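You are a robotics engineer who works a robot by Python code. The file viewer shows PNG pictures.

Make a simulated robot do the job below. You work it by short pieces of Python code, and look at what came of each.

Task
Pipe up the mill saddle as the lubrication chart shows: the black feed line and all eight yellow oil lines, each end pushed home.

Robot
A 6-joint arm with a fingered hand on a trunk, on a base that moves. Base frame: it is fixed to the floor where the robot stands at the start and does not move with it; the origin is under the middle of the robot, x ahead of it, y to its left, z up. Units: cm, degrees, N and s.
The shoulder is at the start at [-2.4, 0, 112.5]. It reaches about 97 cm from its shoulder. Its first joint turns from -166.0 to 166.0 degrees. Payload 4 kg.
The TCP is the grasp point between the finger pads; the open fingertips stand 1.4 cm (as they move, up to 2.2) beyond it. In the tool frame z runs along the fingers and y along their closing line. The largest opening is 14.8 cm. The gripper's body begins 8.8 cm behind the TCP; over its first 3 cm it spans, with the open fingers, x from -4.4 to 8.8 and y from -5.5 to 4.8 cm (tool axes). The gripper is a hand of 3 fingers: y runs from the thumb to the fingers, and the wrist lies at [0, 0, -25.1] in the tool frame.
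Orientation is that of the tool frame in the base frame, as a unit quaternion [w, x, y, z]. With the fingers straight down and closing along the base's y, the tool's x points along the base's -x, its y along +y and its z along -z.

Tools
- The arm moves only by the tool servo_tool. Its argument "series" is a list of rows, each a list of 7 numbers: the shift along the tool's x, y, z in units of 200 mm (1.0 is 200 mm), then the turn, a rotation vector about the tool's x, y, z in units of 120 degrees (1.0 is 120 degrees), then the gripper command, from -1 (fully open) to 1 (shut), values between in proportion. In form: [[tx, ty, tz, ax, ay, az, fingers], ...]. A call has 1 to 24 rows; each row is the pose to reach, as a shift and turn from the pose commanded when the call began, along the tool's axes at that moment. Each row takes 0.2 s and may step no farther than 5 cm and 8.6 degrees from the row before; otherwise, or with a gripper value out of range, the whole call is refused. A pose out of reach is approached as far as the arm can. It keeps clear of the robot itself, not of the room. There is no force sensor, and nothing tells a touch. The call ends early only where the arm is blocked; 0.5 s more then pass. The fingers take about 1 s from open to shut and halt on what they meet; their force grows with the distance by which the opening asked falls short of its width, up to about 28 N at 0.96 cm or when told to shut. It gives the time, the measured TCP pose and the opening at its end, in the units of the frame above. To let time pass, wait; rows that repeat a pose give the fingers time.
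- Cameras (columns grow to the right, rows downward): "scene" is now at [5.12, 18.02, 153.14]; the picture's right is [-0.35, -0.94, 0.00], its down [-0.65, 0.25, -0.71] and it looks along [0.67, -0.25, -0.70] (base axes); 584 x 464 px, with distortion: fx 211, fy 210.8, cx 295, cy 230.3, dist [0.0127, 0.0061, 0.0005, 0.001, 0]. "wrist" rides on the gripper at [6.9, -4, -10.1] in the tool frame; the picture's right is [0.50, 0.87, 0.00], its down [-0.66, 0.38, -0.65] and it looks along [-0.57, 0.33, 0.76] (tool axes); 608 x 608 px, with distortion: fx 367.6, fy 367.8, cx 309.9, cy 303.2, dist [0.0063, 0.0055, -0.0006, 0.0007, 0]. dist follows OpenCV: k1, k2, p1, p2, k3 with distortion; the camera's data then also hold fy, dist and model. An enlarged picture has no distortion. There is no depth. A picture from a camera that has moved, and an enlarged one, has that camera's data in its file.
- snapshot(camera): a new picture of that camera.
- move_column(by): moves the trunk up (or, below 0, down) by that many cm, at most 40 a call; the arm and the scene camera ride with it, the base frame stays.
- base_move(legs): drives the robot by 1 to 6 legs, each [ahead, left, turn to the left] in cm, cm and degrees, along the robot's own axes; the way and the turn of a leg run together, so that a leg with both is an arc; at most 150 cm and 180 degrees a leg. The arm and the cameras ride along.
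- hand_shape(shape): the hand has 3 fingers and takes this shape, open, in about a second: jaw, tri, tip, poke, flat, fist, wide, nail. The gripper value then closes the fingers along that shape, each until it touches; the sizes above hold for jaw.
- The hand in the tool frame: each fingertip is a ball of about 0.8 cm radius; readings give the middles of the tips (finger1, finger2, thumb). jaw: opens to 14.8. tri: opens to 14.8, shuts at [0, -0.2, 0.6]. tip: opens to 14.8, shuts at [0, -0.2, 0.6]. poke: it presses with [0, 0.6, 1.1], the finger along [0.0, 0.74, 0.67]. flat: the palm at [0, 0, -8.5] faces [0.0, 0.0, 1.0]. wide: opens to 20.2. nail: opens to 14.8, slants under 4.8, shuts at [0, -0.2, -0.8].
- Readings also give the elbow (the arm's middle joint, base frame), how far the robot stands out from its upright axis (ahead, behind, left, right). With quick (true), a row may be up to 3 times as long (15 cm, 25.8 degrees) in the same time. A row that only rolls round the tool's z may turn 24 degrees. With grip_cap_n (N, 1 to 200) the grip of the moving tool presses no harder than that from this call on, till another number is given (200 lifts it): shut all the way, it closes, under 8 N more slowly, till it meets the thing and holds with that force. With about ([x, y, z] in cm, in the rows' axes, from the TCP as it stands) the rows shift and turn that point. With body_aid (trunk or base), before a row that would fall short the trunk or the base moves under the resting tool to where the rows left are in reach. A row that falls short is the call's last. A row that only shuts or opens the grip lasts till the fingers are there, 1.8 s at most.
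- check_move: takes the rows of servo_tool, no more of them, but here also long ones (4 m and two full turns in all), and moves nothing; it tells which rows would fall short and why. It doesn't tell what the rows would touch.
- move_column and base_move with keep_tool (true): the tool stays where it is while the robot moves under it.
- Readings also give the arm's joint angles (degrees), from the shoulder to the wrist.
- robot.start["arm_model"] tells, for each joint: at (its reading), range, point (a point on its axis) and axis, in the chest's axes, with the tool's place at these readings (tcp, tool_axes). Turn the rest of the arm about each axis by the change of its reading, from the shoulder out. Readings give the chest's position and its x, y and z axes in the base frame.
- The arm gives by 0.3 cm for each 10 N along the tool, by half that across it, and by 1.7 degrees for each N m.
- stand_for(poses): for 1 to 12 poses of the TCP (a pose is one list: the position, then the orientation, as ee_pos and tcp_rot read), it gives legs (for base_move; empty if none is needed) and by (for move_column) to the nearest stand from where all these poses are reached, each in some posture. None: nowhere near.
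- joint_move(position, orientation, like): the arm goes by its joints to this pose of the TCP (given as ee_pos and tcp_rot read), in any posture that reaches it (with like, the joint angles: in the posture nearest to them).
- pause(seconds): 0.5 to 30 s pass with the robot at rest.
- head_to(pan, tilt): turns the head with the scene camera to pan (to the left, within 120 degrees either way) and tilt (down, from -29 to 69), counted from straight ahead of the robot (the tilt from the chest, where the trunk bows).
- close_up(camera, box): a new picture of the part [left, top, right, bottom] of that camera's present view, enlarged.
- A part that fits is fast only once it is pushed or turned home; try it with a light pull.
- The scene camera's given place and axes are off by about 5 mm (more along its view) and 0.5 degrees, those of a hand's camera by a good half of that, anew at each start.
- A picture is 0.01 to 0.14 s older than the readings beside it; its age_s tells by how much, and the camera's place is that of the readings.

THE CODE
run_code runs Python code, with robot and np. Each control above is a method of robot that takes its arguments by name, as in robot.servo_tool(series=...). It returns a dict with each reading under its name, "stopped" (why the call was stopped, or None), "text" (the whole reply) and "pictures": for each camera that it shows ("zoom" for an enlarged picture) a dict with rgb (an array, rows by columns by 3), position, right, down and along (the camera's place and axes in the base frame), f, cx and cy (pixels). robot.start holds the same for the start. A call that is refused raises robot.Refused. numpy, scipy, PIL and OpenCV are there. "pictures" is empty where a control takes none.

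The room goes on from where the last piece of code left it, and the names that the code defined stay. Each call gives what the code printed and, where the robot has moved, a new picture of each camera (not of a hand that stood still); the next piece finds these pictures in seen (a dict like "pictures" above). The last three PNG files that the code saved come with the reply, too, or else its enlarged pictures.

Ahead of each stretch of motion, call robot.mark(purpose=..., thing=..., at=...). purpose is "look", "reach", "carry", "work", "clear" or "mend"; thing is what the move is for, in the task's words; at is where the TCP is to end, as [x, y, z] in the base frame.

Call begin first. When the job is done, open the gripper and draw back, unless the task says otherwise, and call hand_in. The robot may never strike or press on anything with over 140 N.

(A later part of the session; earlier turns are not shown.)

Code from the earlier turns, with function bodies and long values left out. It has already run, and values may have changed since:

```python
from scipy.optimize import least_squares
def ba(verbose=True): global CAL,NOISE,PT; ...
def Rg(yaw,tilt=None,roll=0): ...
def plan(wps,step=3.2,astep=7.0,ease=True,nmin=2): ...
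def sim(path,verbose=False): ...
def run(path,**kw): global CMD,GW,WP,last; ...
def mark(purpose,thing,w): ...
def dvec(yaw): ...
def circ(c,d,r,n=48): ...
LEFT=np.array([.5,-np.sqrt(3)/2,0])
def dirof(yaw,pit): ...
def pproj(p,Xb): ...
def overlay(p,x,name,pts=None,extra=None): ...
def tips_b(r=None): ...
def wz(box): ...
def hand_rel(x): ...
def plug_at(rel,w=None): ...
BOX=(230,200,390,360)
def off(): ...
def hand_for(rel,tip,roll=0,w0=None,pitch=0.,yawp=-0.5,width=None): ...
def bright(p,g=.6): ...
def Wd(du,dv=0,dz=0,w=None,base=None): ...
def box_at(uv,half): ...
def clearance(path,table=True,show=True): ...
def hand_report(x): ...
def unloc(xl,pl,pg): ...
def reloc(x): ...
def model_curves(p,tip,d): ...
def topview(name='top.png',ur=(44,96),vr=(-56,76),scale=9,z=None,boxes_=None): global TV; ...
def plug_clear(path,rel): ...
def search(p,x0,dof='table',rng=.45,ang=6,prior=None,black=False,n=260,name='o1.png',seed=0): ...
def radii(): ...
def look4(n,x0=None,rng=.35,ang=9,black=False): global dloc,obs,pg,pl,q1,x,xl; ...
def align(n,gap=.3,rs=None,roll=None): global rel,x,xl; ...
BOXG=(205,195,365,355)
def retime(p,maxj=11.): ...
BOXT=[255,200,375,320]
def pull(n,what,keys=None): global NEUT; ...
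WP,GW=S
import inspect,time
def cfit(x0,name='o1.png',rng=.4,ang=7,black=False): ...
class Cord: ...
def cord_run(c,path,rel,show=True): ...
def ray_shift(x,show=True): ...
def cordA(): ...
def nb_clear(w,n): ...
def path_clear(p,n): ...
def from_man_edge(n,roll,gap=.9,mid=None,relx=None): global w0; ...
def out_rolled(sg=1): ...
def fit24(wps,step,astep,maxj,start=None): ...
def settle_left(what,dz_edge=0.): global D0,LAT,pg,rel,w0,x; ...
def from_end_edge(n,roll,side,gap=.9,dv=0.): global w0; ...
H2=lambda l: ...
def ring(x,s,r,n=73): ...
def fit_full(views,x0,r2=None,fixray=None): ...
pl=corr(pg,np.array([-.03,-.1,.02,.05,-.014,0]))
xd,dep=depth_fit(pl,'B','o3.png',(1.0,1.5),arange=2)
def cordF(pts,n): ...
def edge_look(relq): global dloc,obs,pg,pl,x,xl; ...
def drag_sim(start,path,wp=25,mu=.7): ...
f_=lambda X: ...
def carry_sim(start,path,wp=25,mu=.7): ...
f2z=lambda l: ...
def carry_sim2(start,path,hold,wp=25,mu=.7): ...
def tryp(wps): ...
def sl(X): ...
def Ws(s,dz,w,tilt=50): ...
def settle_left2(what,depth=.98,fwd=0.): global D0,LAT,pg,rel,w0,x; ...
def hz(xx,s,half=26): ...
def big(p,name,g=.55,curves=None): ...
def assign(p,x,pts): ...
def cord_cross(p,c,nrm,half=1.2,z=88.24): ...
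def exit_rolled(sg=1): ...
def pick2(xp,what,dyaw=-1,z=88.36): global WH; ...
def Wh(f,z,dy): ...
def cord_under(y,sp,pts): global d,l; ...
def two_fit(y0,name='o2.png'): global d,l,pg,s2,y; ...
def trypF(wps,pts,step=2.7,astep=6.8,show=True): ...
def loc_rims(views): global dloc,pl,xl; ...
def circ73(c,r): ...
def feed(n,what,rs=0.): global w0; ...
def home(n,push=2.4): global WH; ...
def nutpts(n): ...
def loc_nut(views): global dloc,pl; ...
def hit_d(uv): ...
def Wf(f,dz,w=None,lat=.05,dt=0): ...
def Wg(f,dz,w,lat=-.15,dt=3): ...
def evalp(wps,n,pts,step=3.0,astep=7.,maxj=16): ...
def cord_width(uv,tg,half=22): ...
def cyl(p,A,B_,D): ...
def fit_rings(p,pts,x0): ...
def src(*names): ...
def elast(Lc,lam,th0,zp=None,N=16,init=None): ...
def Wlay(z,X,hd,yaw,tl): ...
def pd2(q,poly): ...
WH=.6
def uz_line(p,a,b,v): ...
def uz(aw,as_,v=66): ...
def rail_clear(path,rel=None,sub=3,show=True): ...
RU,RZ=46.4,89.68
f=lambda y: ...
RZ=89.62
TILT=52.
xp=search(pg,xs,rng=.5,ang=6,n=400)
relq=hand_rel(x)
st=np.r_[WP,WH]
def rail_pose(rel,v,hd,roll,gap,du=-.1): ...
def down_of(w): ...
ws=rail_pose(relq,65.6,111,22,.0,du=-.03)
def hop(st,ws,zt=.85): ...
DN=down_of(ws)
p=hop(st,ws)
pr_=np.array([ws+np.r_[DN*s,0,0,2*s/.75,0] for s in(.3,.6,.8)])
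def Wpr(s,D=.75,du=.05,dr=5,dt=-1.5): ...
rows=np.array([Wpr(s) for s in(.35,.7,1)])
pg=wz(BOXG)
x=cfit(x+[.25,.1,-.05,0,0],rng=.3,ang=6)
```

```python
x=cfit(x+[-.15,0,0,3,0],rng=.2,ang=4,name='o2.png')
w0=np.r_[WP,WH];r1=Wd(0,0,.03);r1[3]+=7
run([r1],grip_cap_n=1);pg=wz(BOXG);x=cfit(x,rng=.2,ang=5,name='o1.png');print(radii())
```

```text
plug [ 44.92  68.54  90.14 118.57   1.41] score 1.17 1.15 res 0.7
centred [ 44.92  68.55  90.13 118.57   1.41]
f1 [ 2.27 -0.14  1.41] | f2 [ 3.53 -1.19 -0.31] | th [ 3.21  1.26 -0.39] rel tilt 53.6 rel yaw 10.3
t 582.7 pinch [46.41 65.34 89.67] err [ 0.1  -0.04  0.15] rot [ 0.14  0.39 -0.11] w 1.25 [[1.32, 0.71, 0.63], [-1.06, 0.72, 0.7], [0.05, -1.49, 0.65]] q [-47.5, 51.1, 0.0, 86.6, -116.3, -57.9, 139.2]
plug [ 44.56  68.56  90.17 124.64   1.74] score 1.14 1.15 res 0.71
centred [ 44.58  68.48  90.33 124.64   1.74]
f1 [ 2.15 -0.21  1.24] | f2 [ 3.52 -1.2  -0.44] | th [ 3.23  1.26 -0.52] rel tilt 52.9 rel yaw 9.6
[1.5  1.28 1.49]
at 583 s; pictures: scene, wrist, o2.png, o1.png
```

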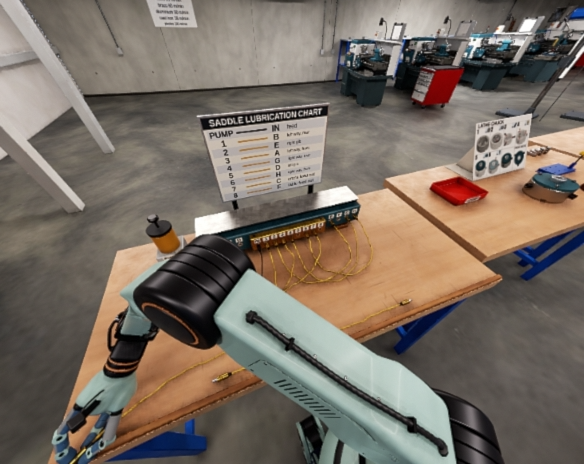

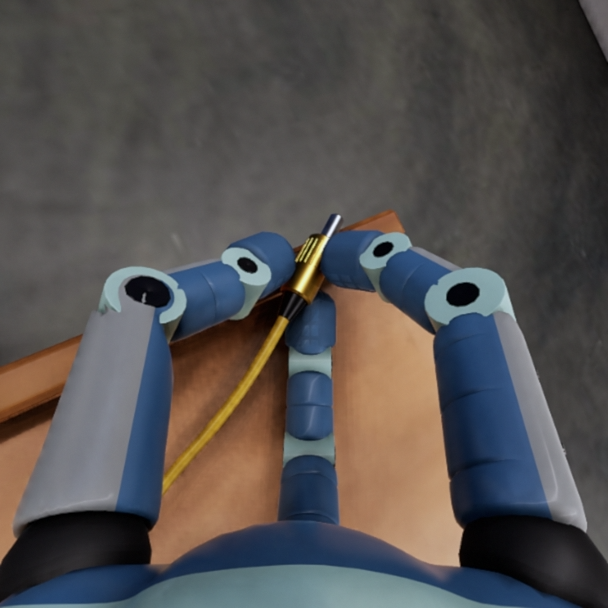

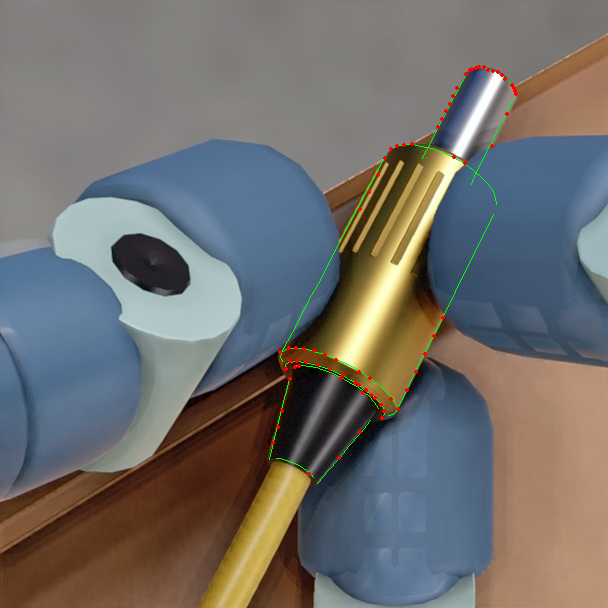

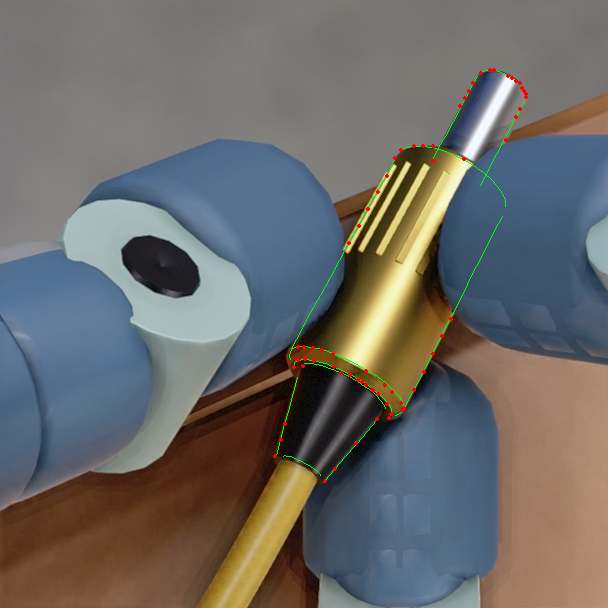

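```python
w0=np.r_[WP,.6];WH=.6;r3=Wd(.35,0,1.0);r3[5]-=2;r4=Wd(1.5,-.3,2.2);r4[5]-=7;r4[3]-=4;r4[4]+=3
rows=np.array([Wd(0,0,.05),Wd(.08,0,.35),r3,r4]);rail_clear(rows)
mark('carry','yellow line 5-D: first plug',r4);run(rows,grip_cap_n=9);print(radii());time.sleep(.3)
pg=wz(BOX);x=cfit(plug_at((np.array([1.3,.35,3.3]),np.array([.42,.13,.898]))),rng=.35,ang=9);print(hand_rel(x))
```

```text
((-0.17, 'th', 0), (-0.09, 'f2', 2), 9)
((-0.04, 'th', 0), (0.05, 'f2', 2), 9)
((0.34, 'f2', 0), (0.49, 'f2', 2), 9)
((1.14, 'th', 0), (1.43, 'f2', 2), 9)
t 584.2 pinch [47.9  64.95 91.78] err [ 0.09 -0.13  0.05] rot [ 0.08 -0.04  0.06] w 1.23 [[1.02, 0.6, 0.43], [-0.86, 0.66, 0.52], [0.04, -1.43, 0.61]] q [-46.7, 45.4, 0.0, 95.0, -107.5, -51.5, 128.0]
[1.18 1.08 1.43]
plug [ 46.17  68.11  91.89 120.59  -7.9 ] score 1.22 1.19 res 0.5
centred [ 46.17  68.13  91.85 120.59  -7.9 ]
f1 [ 2.76 -0.19  1.32] | f2 [ 3.5  -1.1  -0.15] | th [ 3.29  1.15 -0.43] rel tilt 63.5 rel yaw 6.4
(array([1.283, 0.266, 3.417]), array([0.44 , 0.125, 0.889]))
at 584 s; pictures: scene, wrist, o1.png
```

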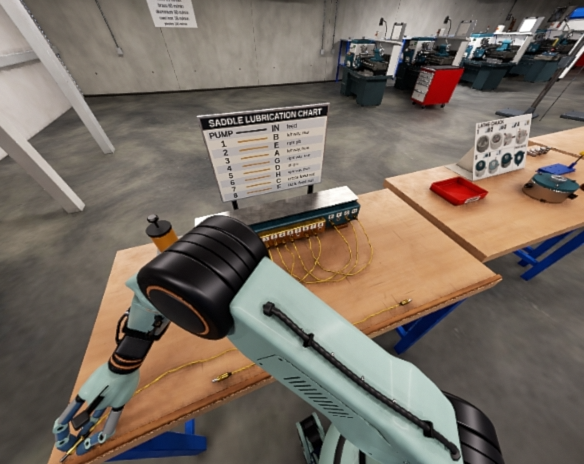

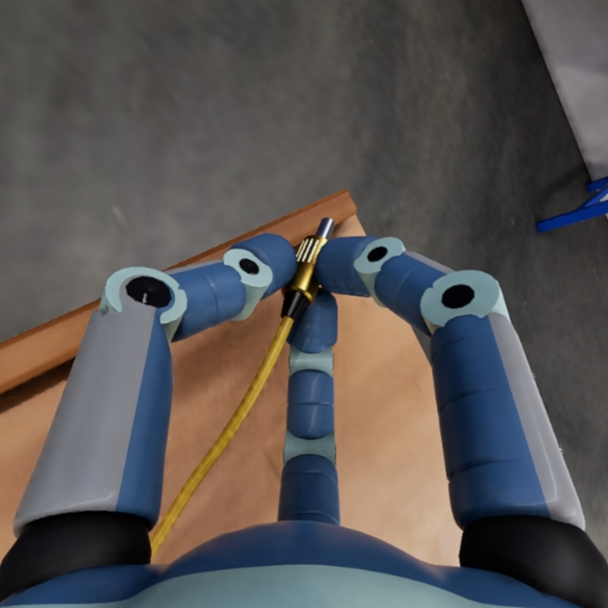

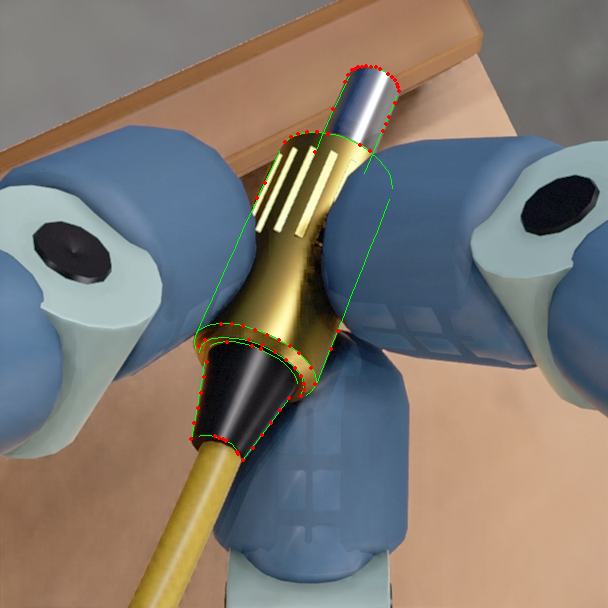

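```python
relq=hand_rel(x);relm=(np.array([1.08,.28,3.48]),np.array([.355,.12,.927]));relm=(relm[0],relm[1]/np.linalg.norm(relm[1]))
for roll in(-36,-30,-24,-18,-10):
    w=hand_for(relm,PT['D']+[1.3,0,0],roll,width=.6);w2=w.copy();w2[6]=2.4
    print(roll,nb_clear(w,'D'),'| open',nb_clear(w2,'D'),{k:v for k,v in clearance([w2],show=False).items() if 'plug' not in k},sim([w])['end'])
topview('top.png',ur=(42,92),vr=(-10,74),scale=13.5,z=88.2)
```

```text
-36 {'Ccord': (-0.87, 'th')} | open {'Ccord': (-0.79, 'th')} {'manifold': (0.66, 'f2', 0), 'saddle': (0.33, 'f1', 0), 'footL': (1.29, 'th', 0)} [ -33.   45.    0.  105. -116.   63.  172.]
-30 {'Ccord': (-0.75, 'th')} | open {'Ccord': (-0.7, 'th')} {'manifold': (0.61, 'f2', 0), 'saddle': (0.33, 'f1', 0), 'footL': (1.3, 'th', 0)} [ -33.   44.    0.  104. -113.   59.  172.]
-24 {'Ccord': (-0.53, 'th')} | open {'Ccord': (-0.4, 'th')} {'manifold': (0.58, 'f2', 0), 'saddle': (0.33, 'f1', 0), 'footL': (1.35, 'th', 0)} [ -33.   42.    0.  103. -110.   54.  172.]
-18 {'Cplug': (0.78, 'th'), 'Ccord': (-0.65, 'th')} | open {'Cplug': (0.8, 'th'), 'Ccord': (-0.47, 'th')} {'manifold': (0.58, 'f2', 0), 'saddle': (0.33, 'f1', 0), 'footL': (1.45, 'th', 0)} [ -32.   40.    0.  102. -106.   49.  172.]
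-10 {'Cplug': (0.45, 'th'), 'Ccord': (-0.44, 'th')} | open {'Cplug': (0.44, 'th'), 'Ccord': (-0.3, 'th')} {'manifold': (0.62, 'f2', 0), 'saddle': (0.33, 'f1', 0)} [ -30.   38.    0.  101. -101.   43.  172.]
at 584 s; pictures: top.png
```

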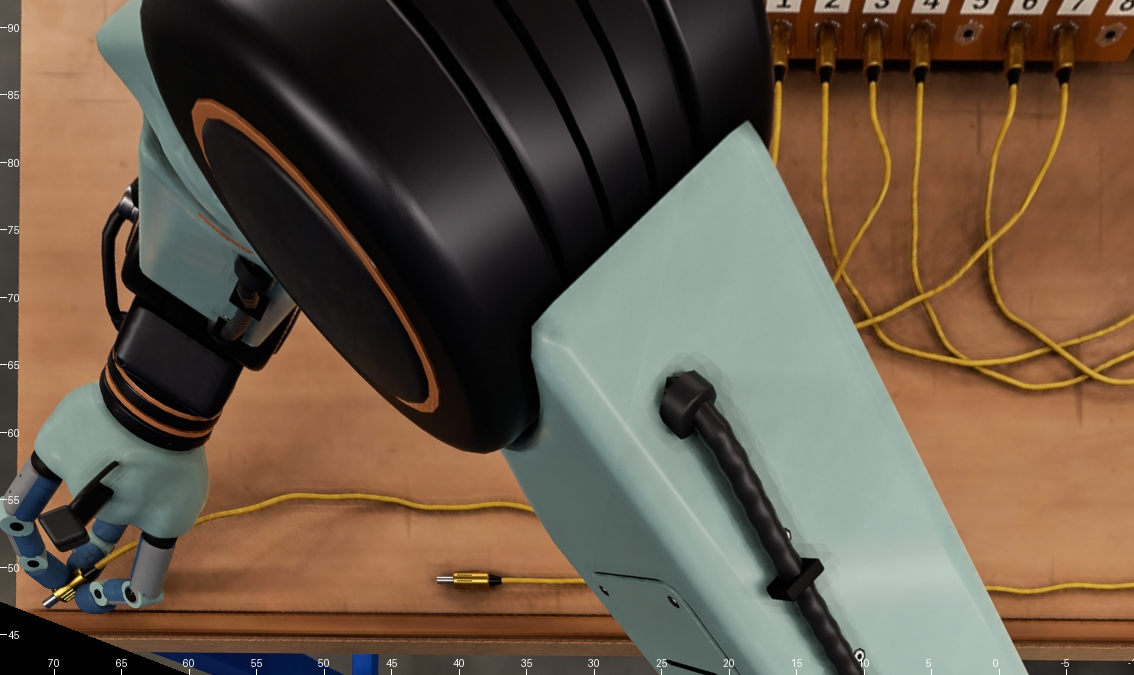

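```python
ptsF=[[46.2,68.1,91.9],[48.6,64,92.4],[51.5,59,90],[54,55,88.3],[55.3,50,88.25],[54.5,42,88.25],[54.3,35,88.25],[52.5,25,88.25],[51.7,15,88.25],[51.8,10.6,88.6],[51.8,5.8,88.63]]
st=np.r_[WP,WH];wt=hand_for(relm,PT['D']-[.9,0,0],-24,width=.6);print(wt.round(2))
m3=wt+[-1.0,-.4,.6,1,0,0,0]
for wps in([[53,63,95,100,60,13,.6],[64,54,98.5,72,63,0,.6],[74,40,100,38,65,-12,.6],[80,28.5,98,8,67,-21,.6],m3,wt],
           [[53.5,63.5,95,98,60,13,.6],[66,56,99,68,63,0,.6],[75,42,100.5,36,65,-12,.6],[80.3,28.5,98,6,67,-21,.6],m3,wt]):
    p=plan(wps,step=3.3,astep=7.6);p=retime(p,15);p[:,6]=.6;c=Cord(ptsF);xx=plug_at(relq,st);d=dirof(xx[3],xx[4]);c.step(xx[:3]-3.2*d,d);o_=cord_run(c,p,relq,False)
    print(sim(p),o_[:,5].round().astype(int).tolist(),o_[:,6].min().round(),c.X[::3].round(1).tolist(),c.X[-1].round(1));clearance(p);plug_clear(p,relm);path_clear(p,'D')
```

```text
[ 83.09  26.27  93.13  -5.12  70.26 -24.     0.6 ]
{'n': 20, 'err': np.float64(0.0), 'maxstep': np.float64(9.7), 'j6': (-65, -43), 'j4': 131, 'end': array([-32.,  43.,   0., 116.,  50., -65.,  20.])} [6, 10, 14, 14, 7, 0, -9, -16, -22, -26, -31, -34, -38, -41, -44, -46, -46, -45, -41, -39] -53.0 [[86.6, 26.8, 93.9], [79.9, 26.9, 92.8], [74.9, 29.3, 89.7], [69.6, 32.6, 88.3], [64.0, 35.4, 88.2], [57.8, 35.8, 88.2], [53.3, 31.8, 88.2], [52.4, 25.6, 88.2], [52.1, 19.3, 88.2], [51.8, 13.0, 88.3], [51.8, 6.1, 88.6]] [51.8  6.1 88.6]
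clear {}
plug clear (np.float64(0.66), 'saddle', 19)
neighbours {'Ccord': (-0.92, 'th', 18)}
{'n': 20, 'err': np.float64(0.0), 'maxstep': np.float64(11.6), 'j6': (-65, -39), 'j4': 128, 'end': array([-32.,  43.,   0., 116.,  50., -65.,  20.])} [6, 8, 8, 3, -4, -9, -14, -17, -21, -25, -28, -32, -35, -38, -41, -43, -45, -45, -41, -39] -52.0 [[86.6, 26.8, 93.9], [79.9, 26.9, 92.8], [74.9, 29.4, 89.7], [69.8, 32.7, 88.3], [64.2, 35.7, 88.2], [58.0, 36.0, 88.2], [53.5, 31.8, 88.2], [52.5, 25.6, 88.2], [52.1, 19.3, 88.2], [51.8, 13.0, 88.3], [51.8, 6.1, 88.6]] [51.8  6.1 88.6]
clear {}
plug clear (np.float64(0.66), 'saddle', 19)
neighbours {'Ccord': (-0.93, 'th', 18)}
at 584 s; pictures: none, as the robot has not moved
```

```python
wps=[[53,63,95,100,60,13,.6],[64,53,98.5,70,63,0,.6],[73.5,38,100,35,65,-12,.6],[79.8,27.5,98,6,67,-21,.6],m3,wt]
p=plan(wps,step=3.3,astep=7.6);p=retime(p,15);p[:,6]=.6;print(sim(p));clearance(p);path_clear(p,'D')
mark('carry','yellow line 5-D: to port D',wt);run(p,grip_cap_n=9);print(radii());time.sleep(.4);rel=relm;look4('D');ray_shift(x)
pt_=hz(x,.9);pr_=hz(x,3.9);big(pt_,'o2.png');big(pr_,'o3.png')
```

```text
{'n': 20, 'err': np.float64(0.0), 'maxstep': np.float64(9.8), 'j6': (-65, -43), 'j4': 134, 'end': array([-32.,  43.,   0., 116.,  50., -65.,  20.])}
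clear {}
neighbours {'Ccord': (-0.92, 'th', 18)}
t 588.7 pinch [83.01 26.16 93.17] err [-0.08 -0.11  0.05] rot [-0.24 -0.07 -0.1 ] w 1.16 [[1.02, 0.51, 0.51], [-0.86, 0.66, 0.52], [0.04, -1.43, 0.61]] q [-31.8, 42.6, 0.0, 116.2, 50.0, -65.0, 19.8]
[1.14 1.08 1.43]
plug [86.47 26.88 93.8   5.18 -0.03] score 1.05 0.98 res 0.56
f1 [ 2.72 -0.16  1.12] | f2 [ 3.51 -1.11 -0.3 ] | th [ 3.17  1.12 -0.58] rel tilt 66.1 rel yaw 9.5
loc [-0.049 -0.126 -0.029  0.049 -0.017 -0.007] sd [0.024 0.029 0.068] chi [-0.1 -0.3]
['D'] tip to hole [ 0.91 -0.41  0.05] yaw,pitch [ 5.2 -0. ] rel [ 1.42 -0.    3.45]
scene fix []
ray shift -0.02 [1.13 1.17 1.26] ray [ 0.61 -0.73 -0.3 ]
at 589 s; pictures: scene, wrist, o1.png, o2.png, o3.png
```

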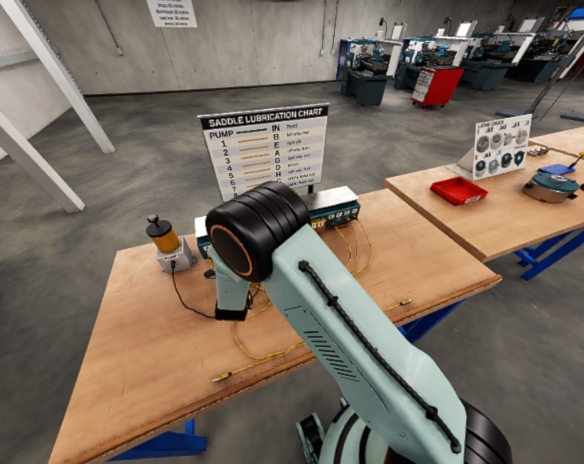

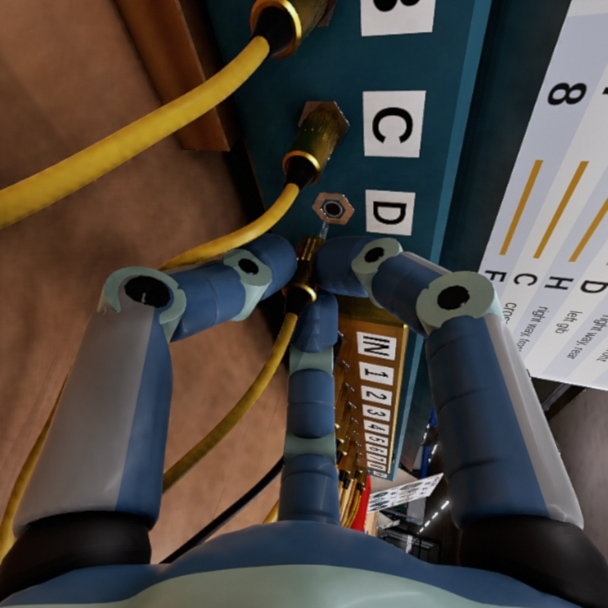

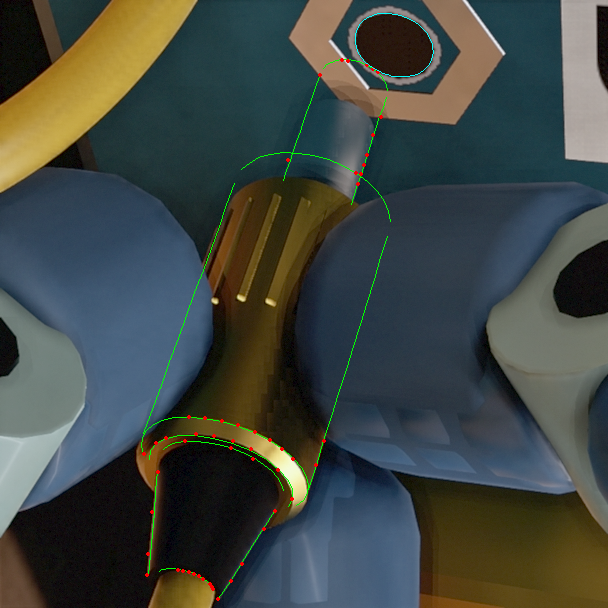

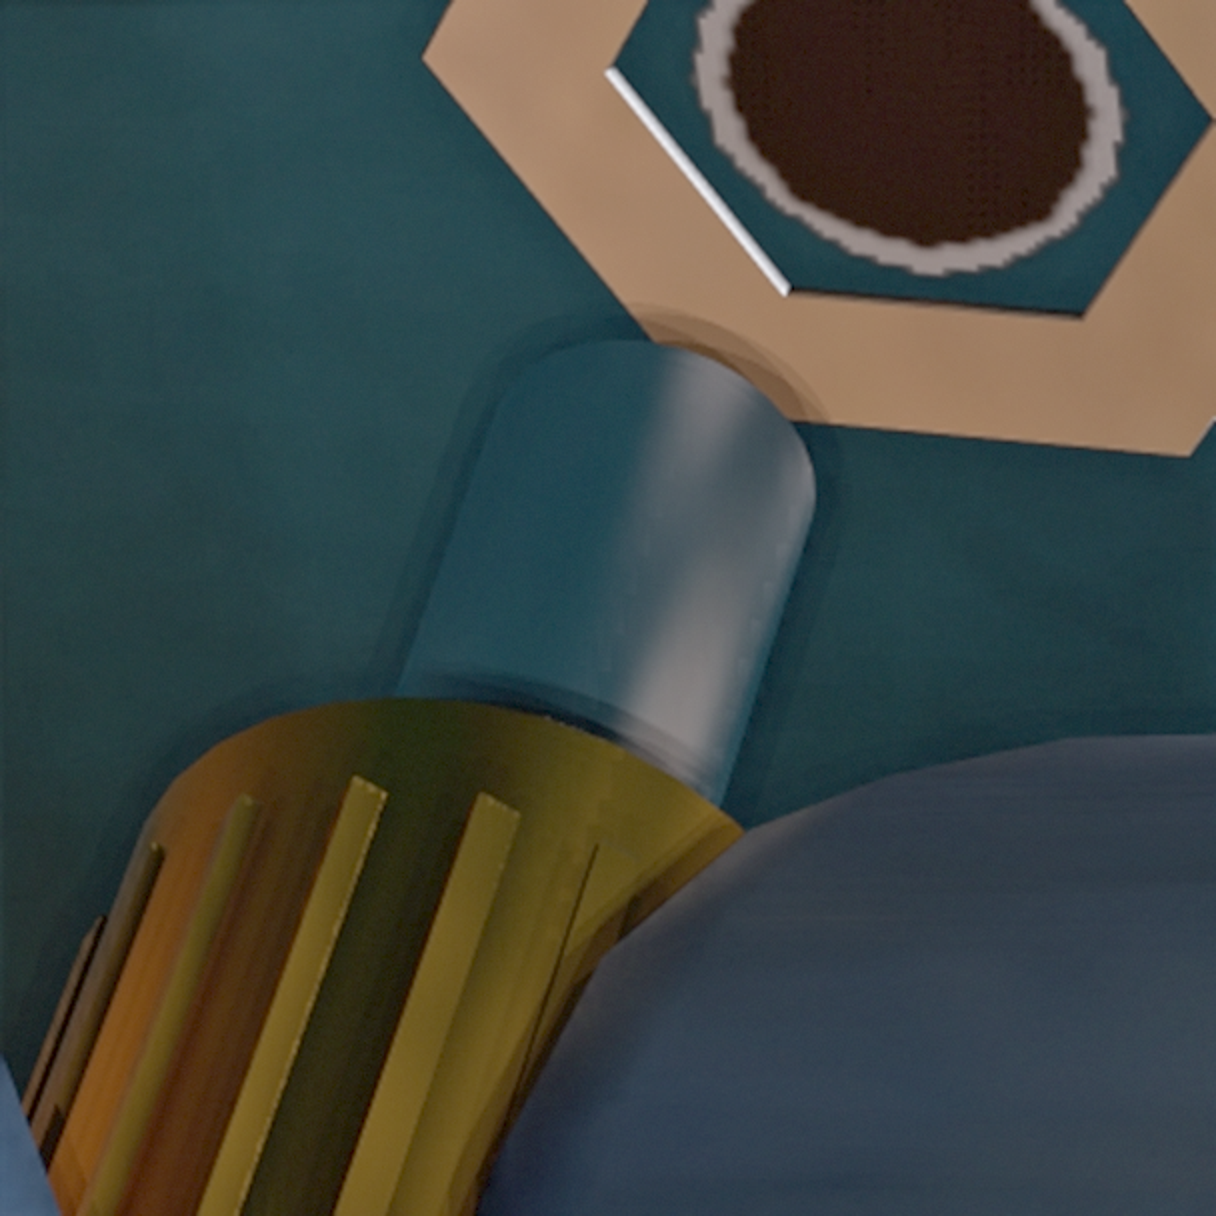

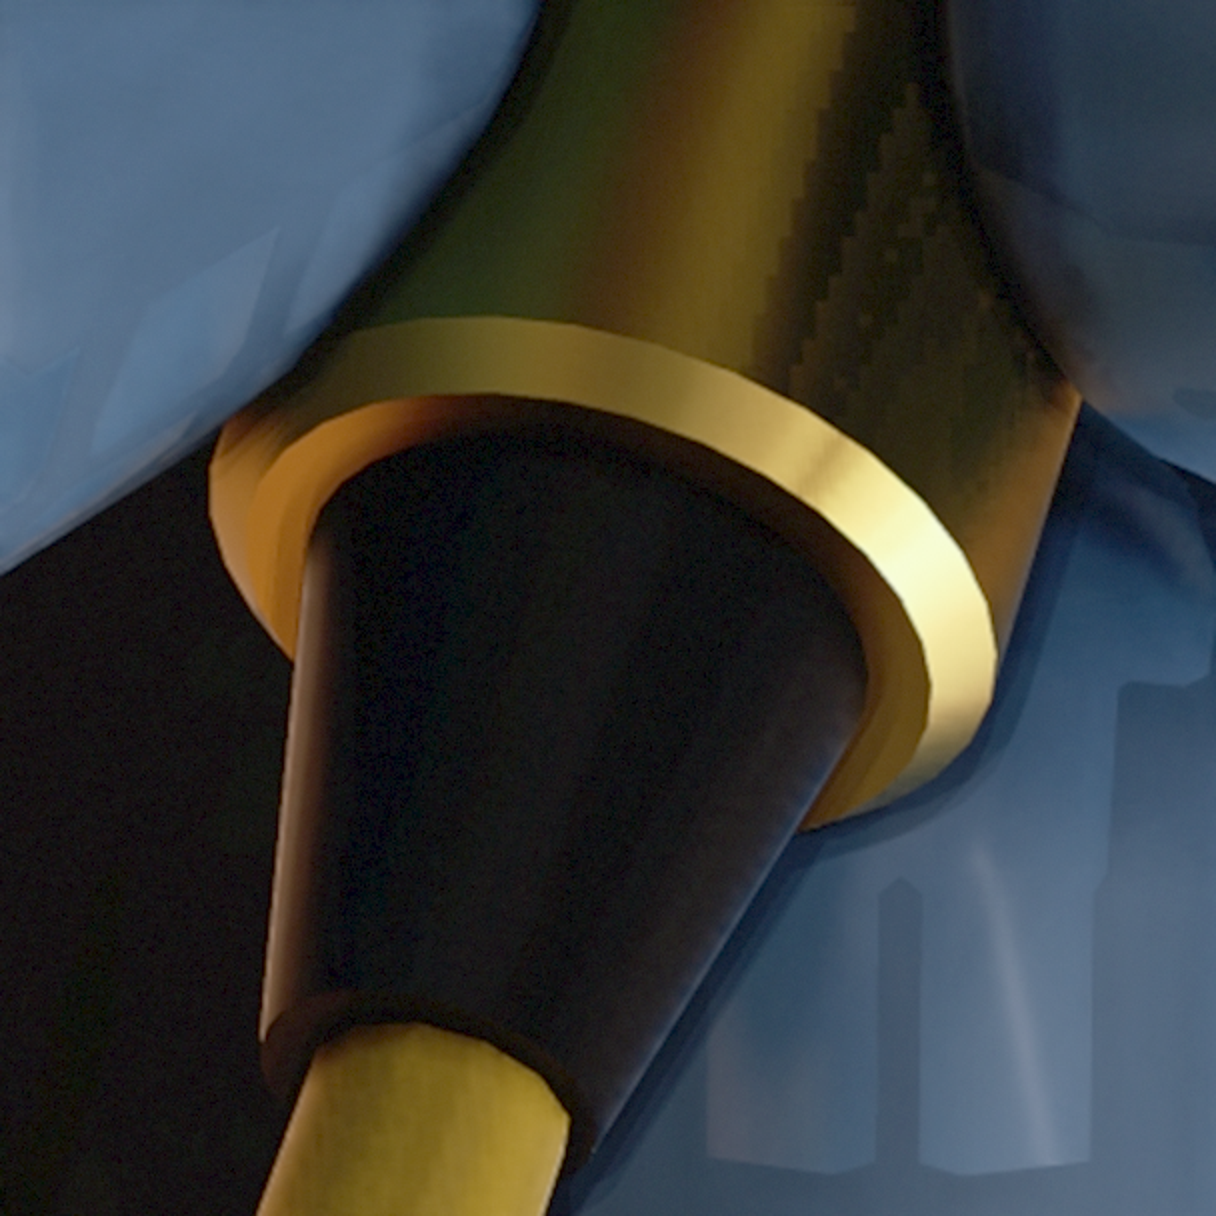

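```python
vt=assign(pt_,x,[('end',[(520,378),(565,350),(620,340),(680,349),(740,378),(788,420),(812,470)]),('front',[(205,755),(270,720),(340,702),(420,698),(500,707),(580,728),(660,766),(730,816)]),('body',[(160,805),(143,835)])])
vr=assign(pr_,x,[('ch1',[(360,329),(420,319),(490,317),(570,325),(660,344),(750,380),(830,428),(900,487),(955,552),(988,615),(997,670),(988,720),(962,760),(210,480),(218,540),(250,605),(285,652)]),
 ('ch2',[(285,455),(340,415),(410,398),(490,394),(570,403),(660,430),(745,467),(820,520),(880,580),(918,645),(930,700),(918,750),(885,790),(840,818)]),
 ('body',[(1078,410),(1045,525),(1010,630)]),('boot',[(845,750),(720,950),(600,1140)]),('boot',[(308,560),(287,760),(264,1000)])])
xm=fit_full([(pt_,vt),(pr_,vr)],x);hand_report(xm);x_auto=x.copy();x=xm[:5];ray_shift(x)
xl=reloc(x);print('tip to hole',(PT['D']-xl[:3]).round(2),xl[3:].round(1),hand_rel(x))
overlay(bright(pl),xl,'o1.png',extra=[circ(PT['D'],np.array([1.,0,0]),.345)])
```

```text
[86.322 26.548 93.684 -1.543 -2.528  3.859  0.548] [0.014 0.012 0.007 0.104 0.065 0.003 0.002] 0.64
f1 [ 2.65 -0.14  1.13] | f2 [ 3.23 -1.17 -0.34] | th [ 3.05  1.08 -0.62] rel tilt 71.1 rel yaw 4.4
ray shift 0.04 [1.16 1.19 1.26] ray [ 0.6  -0.74 -0.3 ]
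tip to hole [ 1.05 -0.08  0.17] [-1.5 -2.5] (array([1.057, 0.088, 3.421]), array([0.318, 0.094, 0.944]))
at 589 s; pictures: o1.png
```

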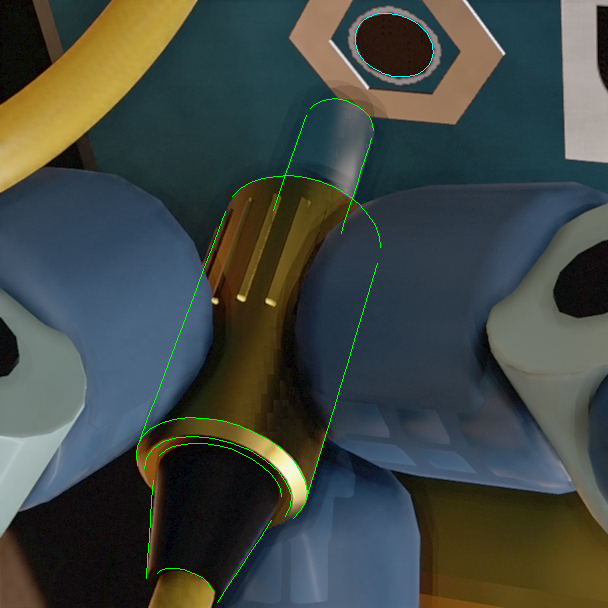

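```python
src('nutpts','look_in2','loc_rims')
mark('carry','yellow line 5-D: line up with port D',WP+[.75,-.08,.05,0,0,0]);align('D',gap=.33,rs=0.)
q1=pg=wz(BOXT);x=plug_at(rel)
pt_=hz(x,.2,30);big(pt_,'o2.png',curves=[c for k,c in model_curves(pt_,x[:3],dirof(*x[3:])).items()])
full=wz((0,0,608,608));pC=wz(box_at(pproj(full,PT['C'])[0],34));big(pC,'o3.png')
```

```text
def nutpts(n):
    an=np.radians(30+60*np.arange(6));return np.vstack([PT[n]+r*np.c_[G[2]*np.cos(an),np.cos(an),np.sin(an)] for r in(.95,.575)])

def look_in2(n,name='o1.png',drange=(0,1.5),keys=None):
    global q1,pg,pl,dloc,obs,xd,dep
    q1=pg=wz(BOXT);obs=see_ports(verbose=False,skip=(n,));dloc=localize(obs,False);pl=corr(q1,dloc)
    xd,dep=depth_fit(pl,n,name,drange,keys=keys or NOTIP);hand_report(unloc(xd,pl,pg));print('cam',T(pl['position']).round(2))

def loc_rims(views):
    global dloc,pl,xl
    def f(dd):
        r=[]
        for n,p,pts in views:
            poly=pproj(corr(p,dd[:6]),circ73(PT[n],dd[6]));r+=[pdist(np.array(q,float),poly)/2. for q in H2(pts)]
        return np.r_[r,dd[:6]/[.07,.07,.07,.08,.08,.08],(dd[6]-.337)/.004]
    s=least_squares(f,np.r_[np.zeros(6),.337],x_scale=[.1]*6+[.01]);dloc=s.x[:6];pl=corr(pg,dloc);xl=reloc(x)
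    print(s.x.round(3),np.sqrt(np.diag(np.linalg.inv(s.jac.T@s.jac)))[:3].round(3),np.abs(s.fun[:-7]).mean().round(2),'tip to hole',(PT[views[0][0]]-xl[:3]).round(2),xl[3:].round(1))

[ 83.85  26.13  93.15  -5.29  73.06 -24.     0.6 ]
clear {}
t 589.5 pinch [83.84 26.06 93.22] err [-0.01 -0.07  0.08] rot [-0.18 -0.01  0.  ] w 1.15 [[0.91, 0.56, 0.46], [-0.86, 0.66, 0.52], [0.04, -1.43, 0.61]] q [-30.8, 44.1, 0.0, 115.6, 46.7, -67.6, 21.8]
at 589 s; pictures: scene, wrist, o2.png, o3.png
```

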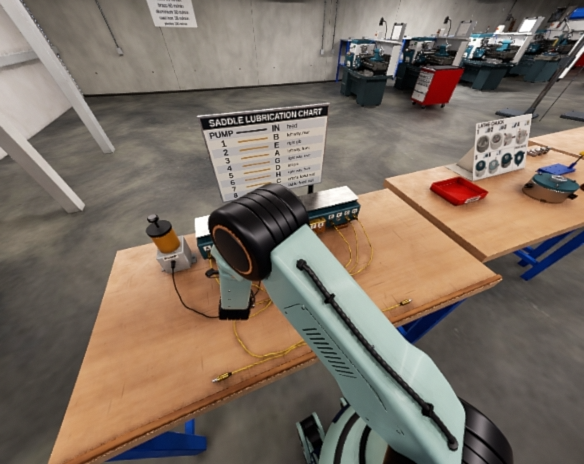

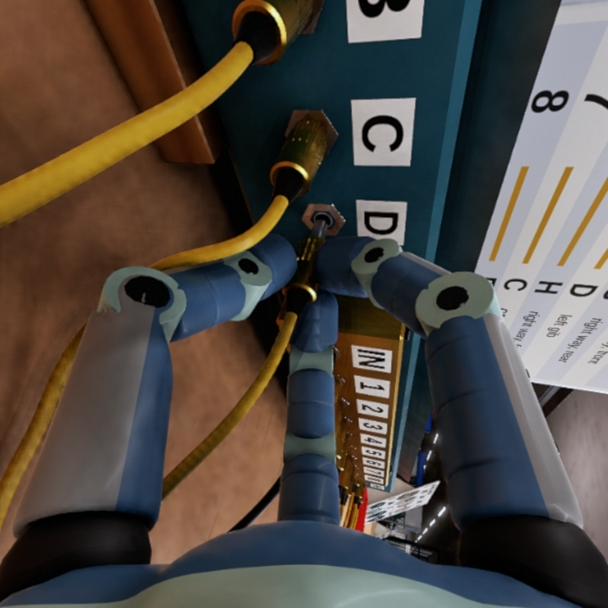

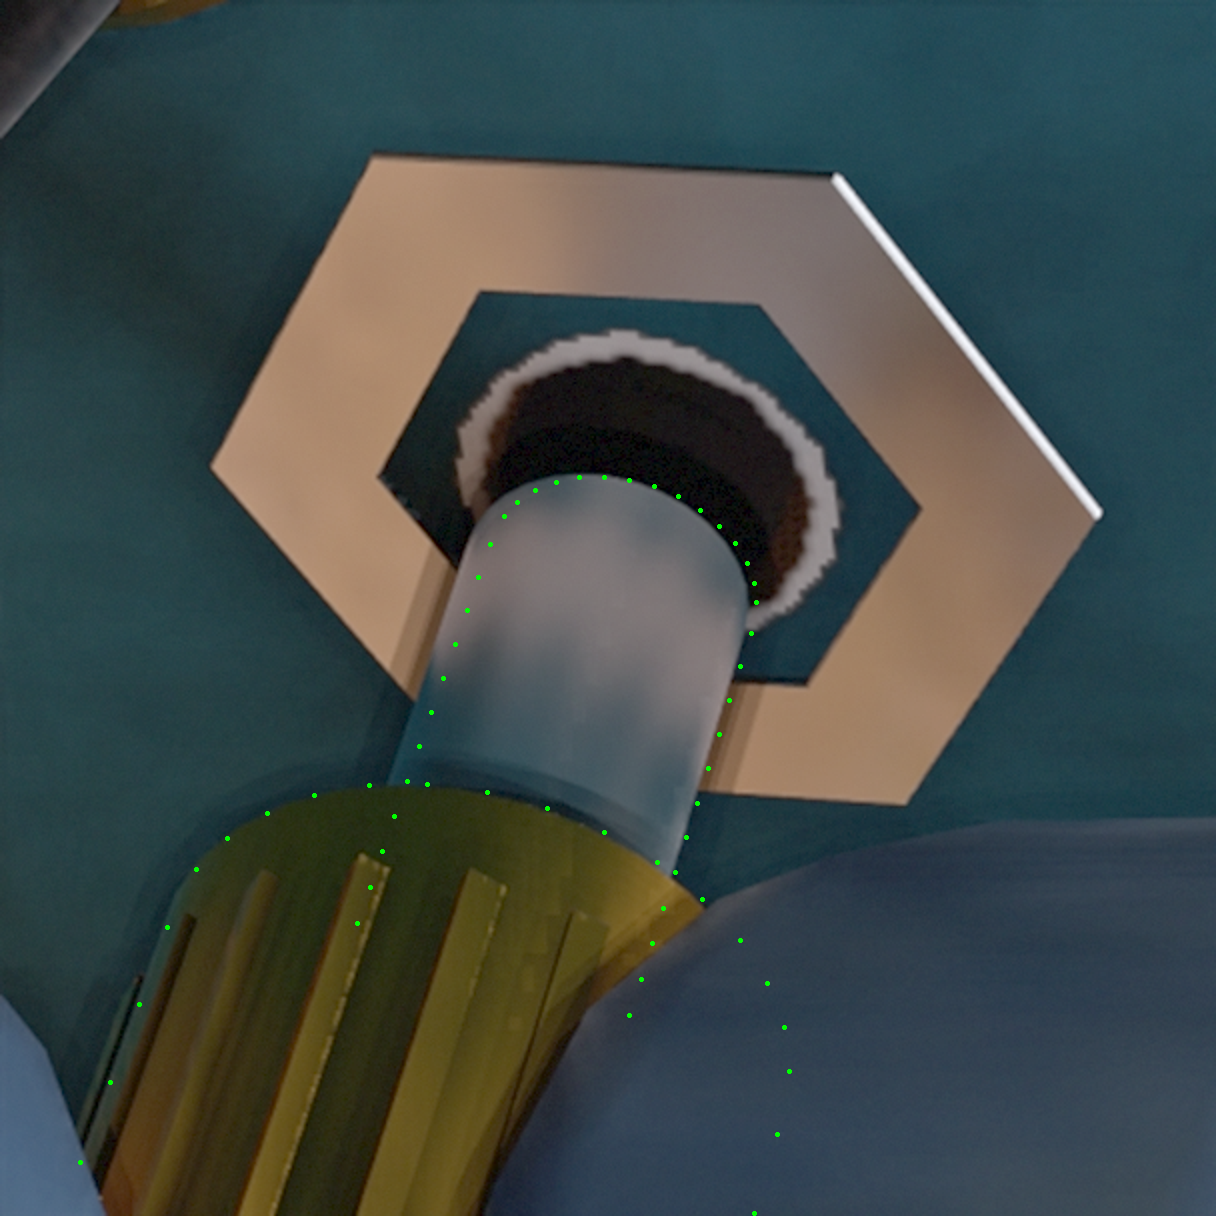

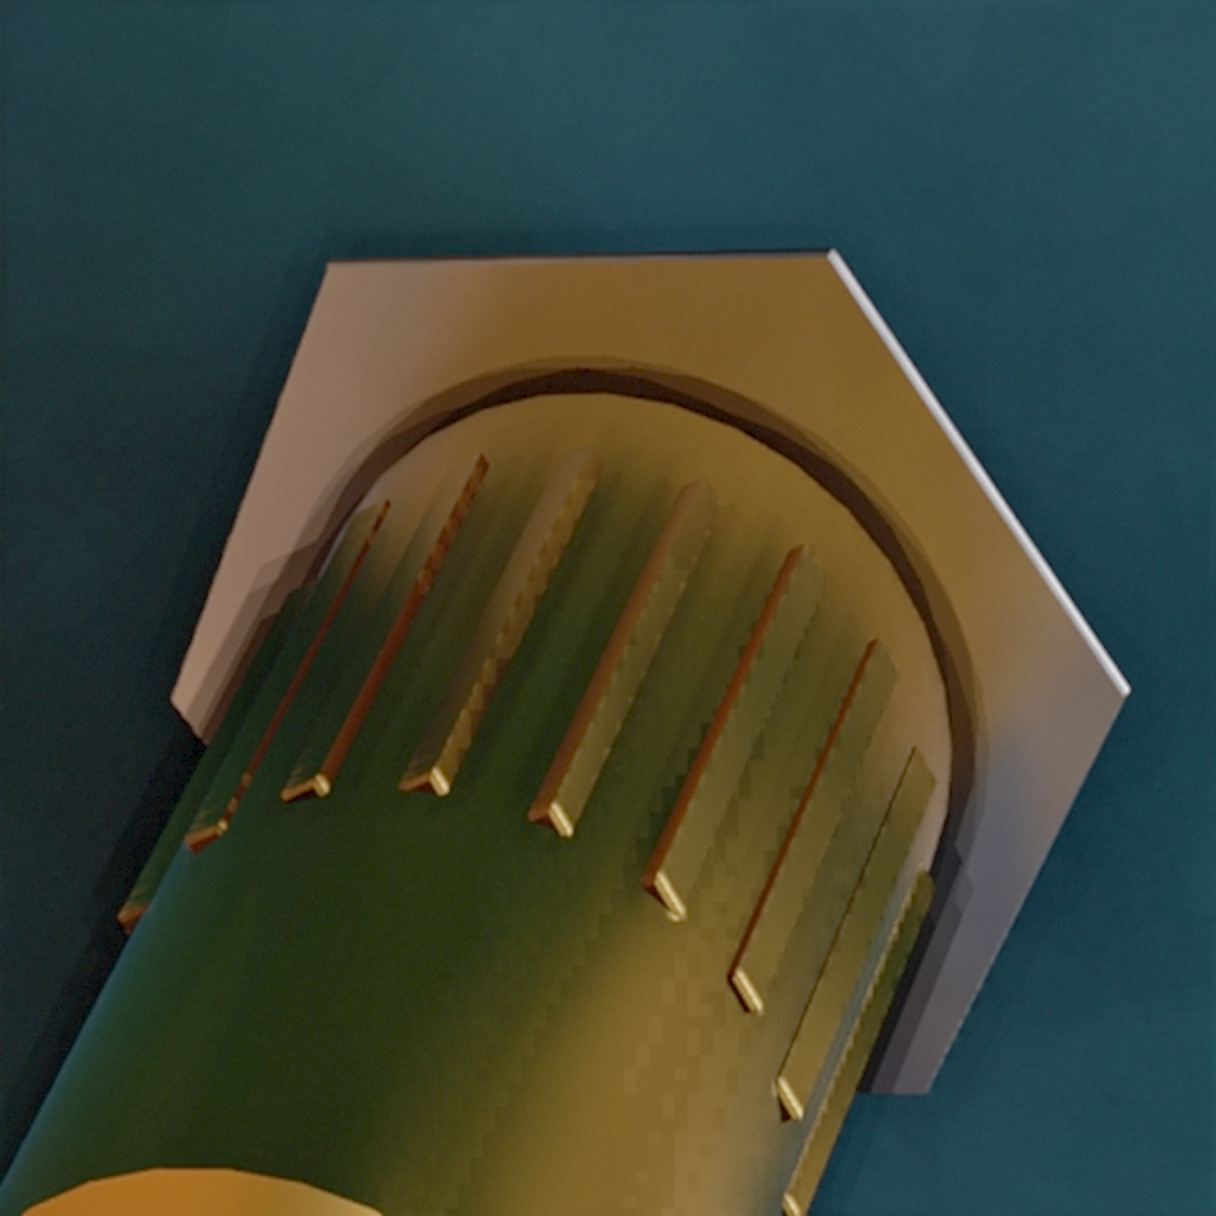

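```python
loc_nut([('D',pt_,([(373,157),(833,180),(1098,519),(907,804),(211,466)],[(481,292),(760,305),(921,509),(806,686),(380,475)])),('C',pC,([(329,266),(829,256),(1126,694),(930,1092),(171,698)],[]))])
xl=reloc(x);print('tip to hole',(PT['D']-xl[:3]).round(2),xl[3:].round(1))
```

```text
loc [-0.035 -0.132  0.066  0.055 -0.143  0.075] 0.42 [[5, 0, 1, 2, 4, 11, 6, 7, 8, 10], [5, 0, 1, 2, 4]]
tip to hole [0.18 0.04 0.  ] [-0.4 -0.1]
at 589 s; pictures: none, as the robot has not moved
```

```python
feed('D','yellow line 5-D',rs=0.);print(dep);pt_=hz(unloc(xd,pl,pg),.9,34);big(pt_,'o2.png')
```

```text
t 590.7 pinch [84.44 26.1  93.25] err [-0.19 -0.07  0.1 ] rot [-0.22 -0.13  0.16] w 1.15 [[0.87, 0.55, 0.59], [-0.89, 0.6, 0.48], [0.04, -1.43, 0.61]] q [-30.6, 44.4, 0.0, 114.5, 46.7, -67.0, 21.1]
loc [0. 0. 0. 0. 0. 0.] sd [0.07 0.07 0.07] chi []
D depth 0.25 yaw,pitch [ 1.2 -0.5] off [-0.01  0.03] score 0.52
f1 [ 2.62 -0.26  1.09] | f2 [ 3.29 -1.12 -0.3 ] | th [ 3.02  1.09 -0.54] rel tilt 71.3 rel yaw 5.5
cam [76.39 36.87 97.72]
0.24734568022283532
at 591 s; pictures: scene, wrist, o1.png, o2.png
```

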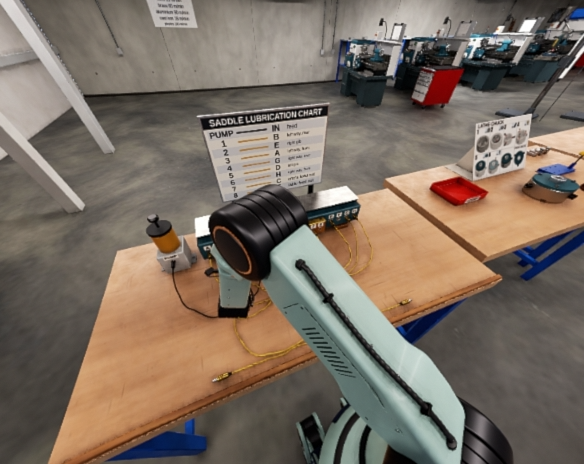

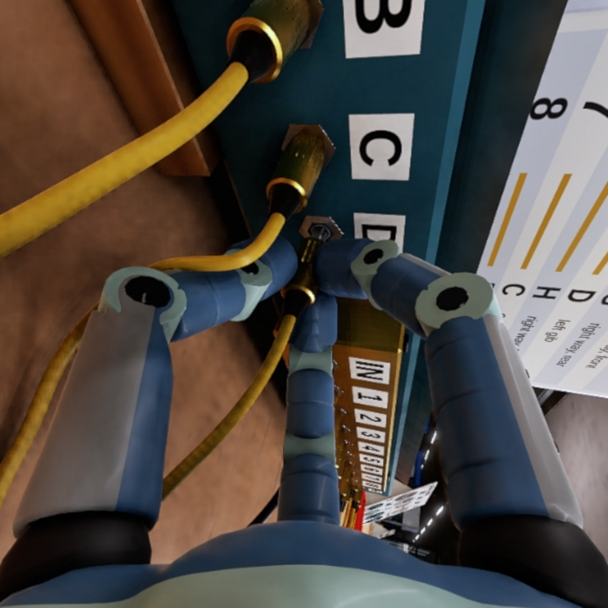

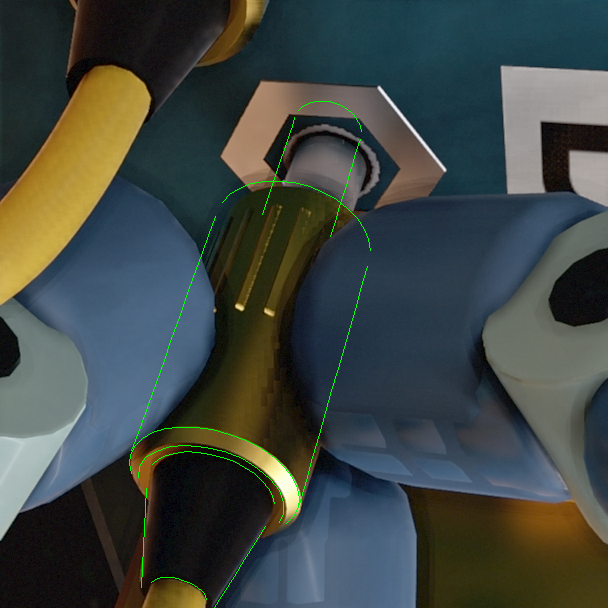

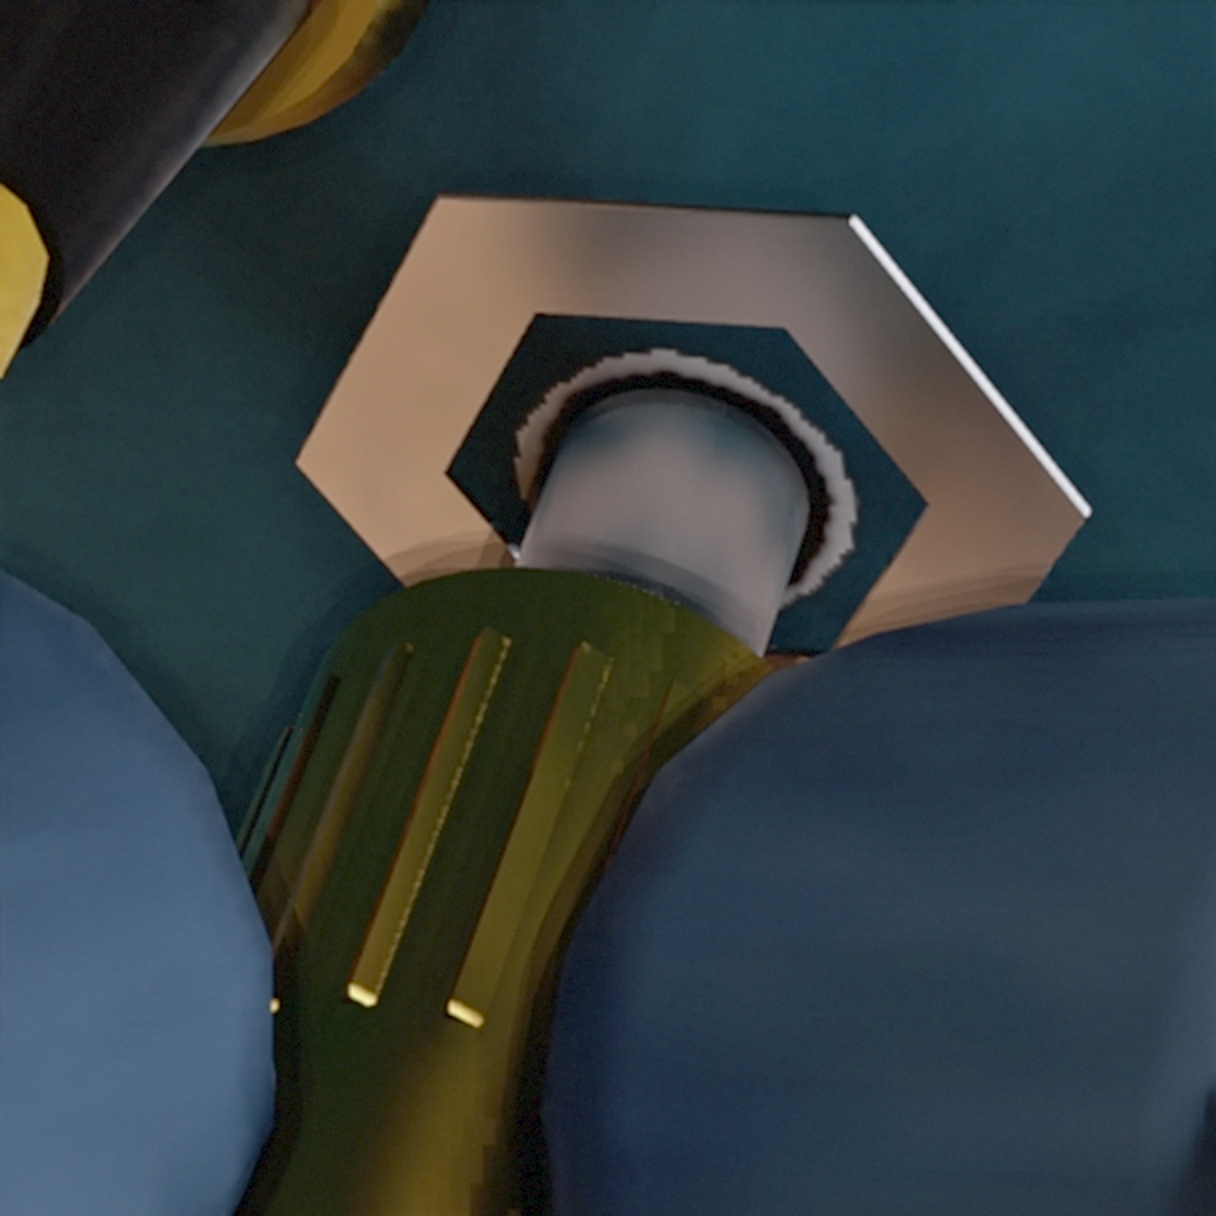

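```python
home('D',2.35);pt_=hz(unloc(xd,pl,pg),2.2,50);big(pt_,'o1.png')
print(pull('D','yellow line 5-D'),dep);pt_=hz(unloc(xd,pl,pg),1.6,75);big(pt_,'o2.png',.5)
```

```text
t 592.0 pinch [85.43 26.15 93.3 ] err [-0.95  0.09  0.27] rot [-0.23 -0.39  0.22] w 1.25 [[0.76, 0.45, 0.4], [-0.82, 0.59, 0.41], [-0.03, -1.35, 0.47]] q [-29.7, 45.2, 0.0, 112.4, 45.9, -65.9, 20.4]
loc [0. 0. 0. 0. 0. 0.] sd [0.07 0.07 0.07] chi []
D depth 1.33 yaw,pitch [ 2.  -0.8] off [-0.    0.01] score 0.51
f1 [ 2.94 -0.19  1.09] | f2 [ 3.45 -1.04 -0.14] | th [ 3.25  1.02 -0.43] rel tilt 71.5 rel yaw 6.5
cam [77.46 36.88 97.65]
t 592.9 pinch [85.3  26.02 93.18] err [ 0.24 -0.15  0.03] rot [-0.11 -0.23  0.12] w 1.05 [[0.9, 0.55, 0.43], [-0.81, 0.73, 0.44], [0.01, -1.29, 0.56]] q [-30.0, 44.7, 0.0, 113.4, 46.2, -66.5, 20.8]
loc [0. 0. 0. 0. 0. 0.] sd [0.07 0.07 0.07] chi []
D depth 1.27 yaw,pitch [ 2.9 -0.4] off [-0.01  0.05] score 0.49
f1 [ 2.91 -0.24  1.07] | f2 [ 3.48 -1.19 -0.25] | th [ 3.2   0.95 -0.57] rel tilt 70.6 rel yaw 7.1
cam [77.31 36.76 97.68]
True 1.267875001166134
at 593 s; pictures: scene, wrist, o1.png, o3.png, o2.png
```

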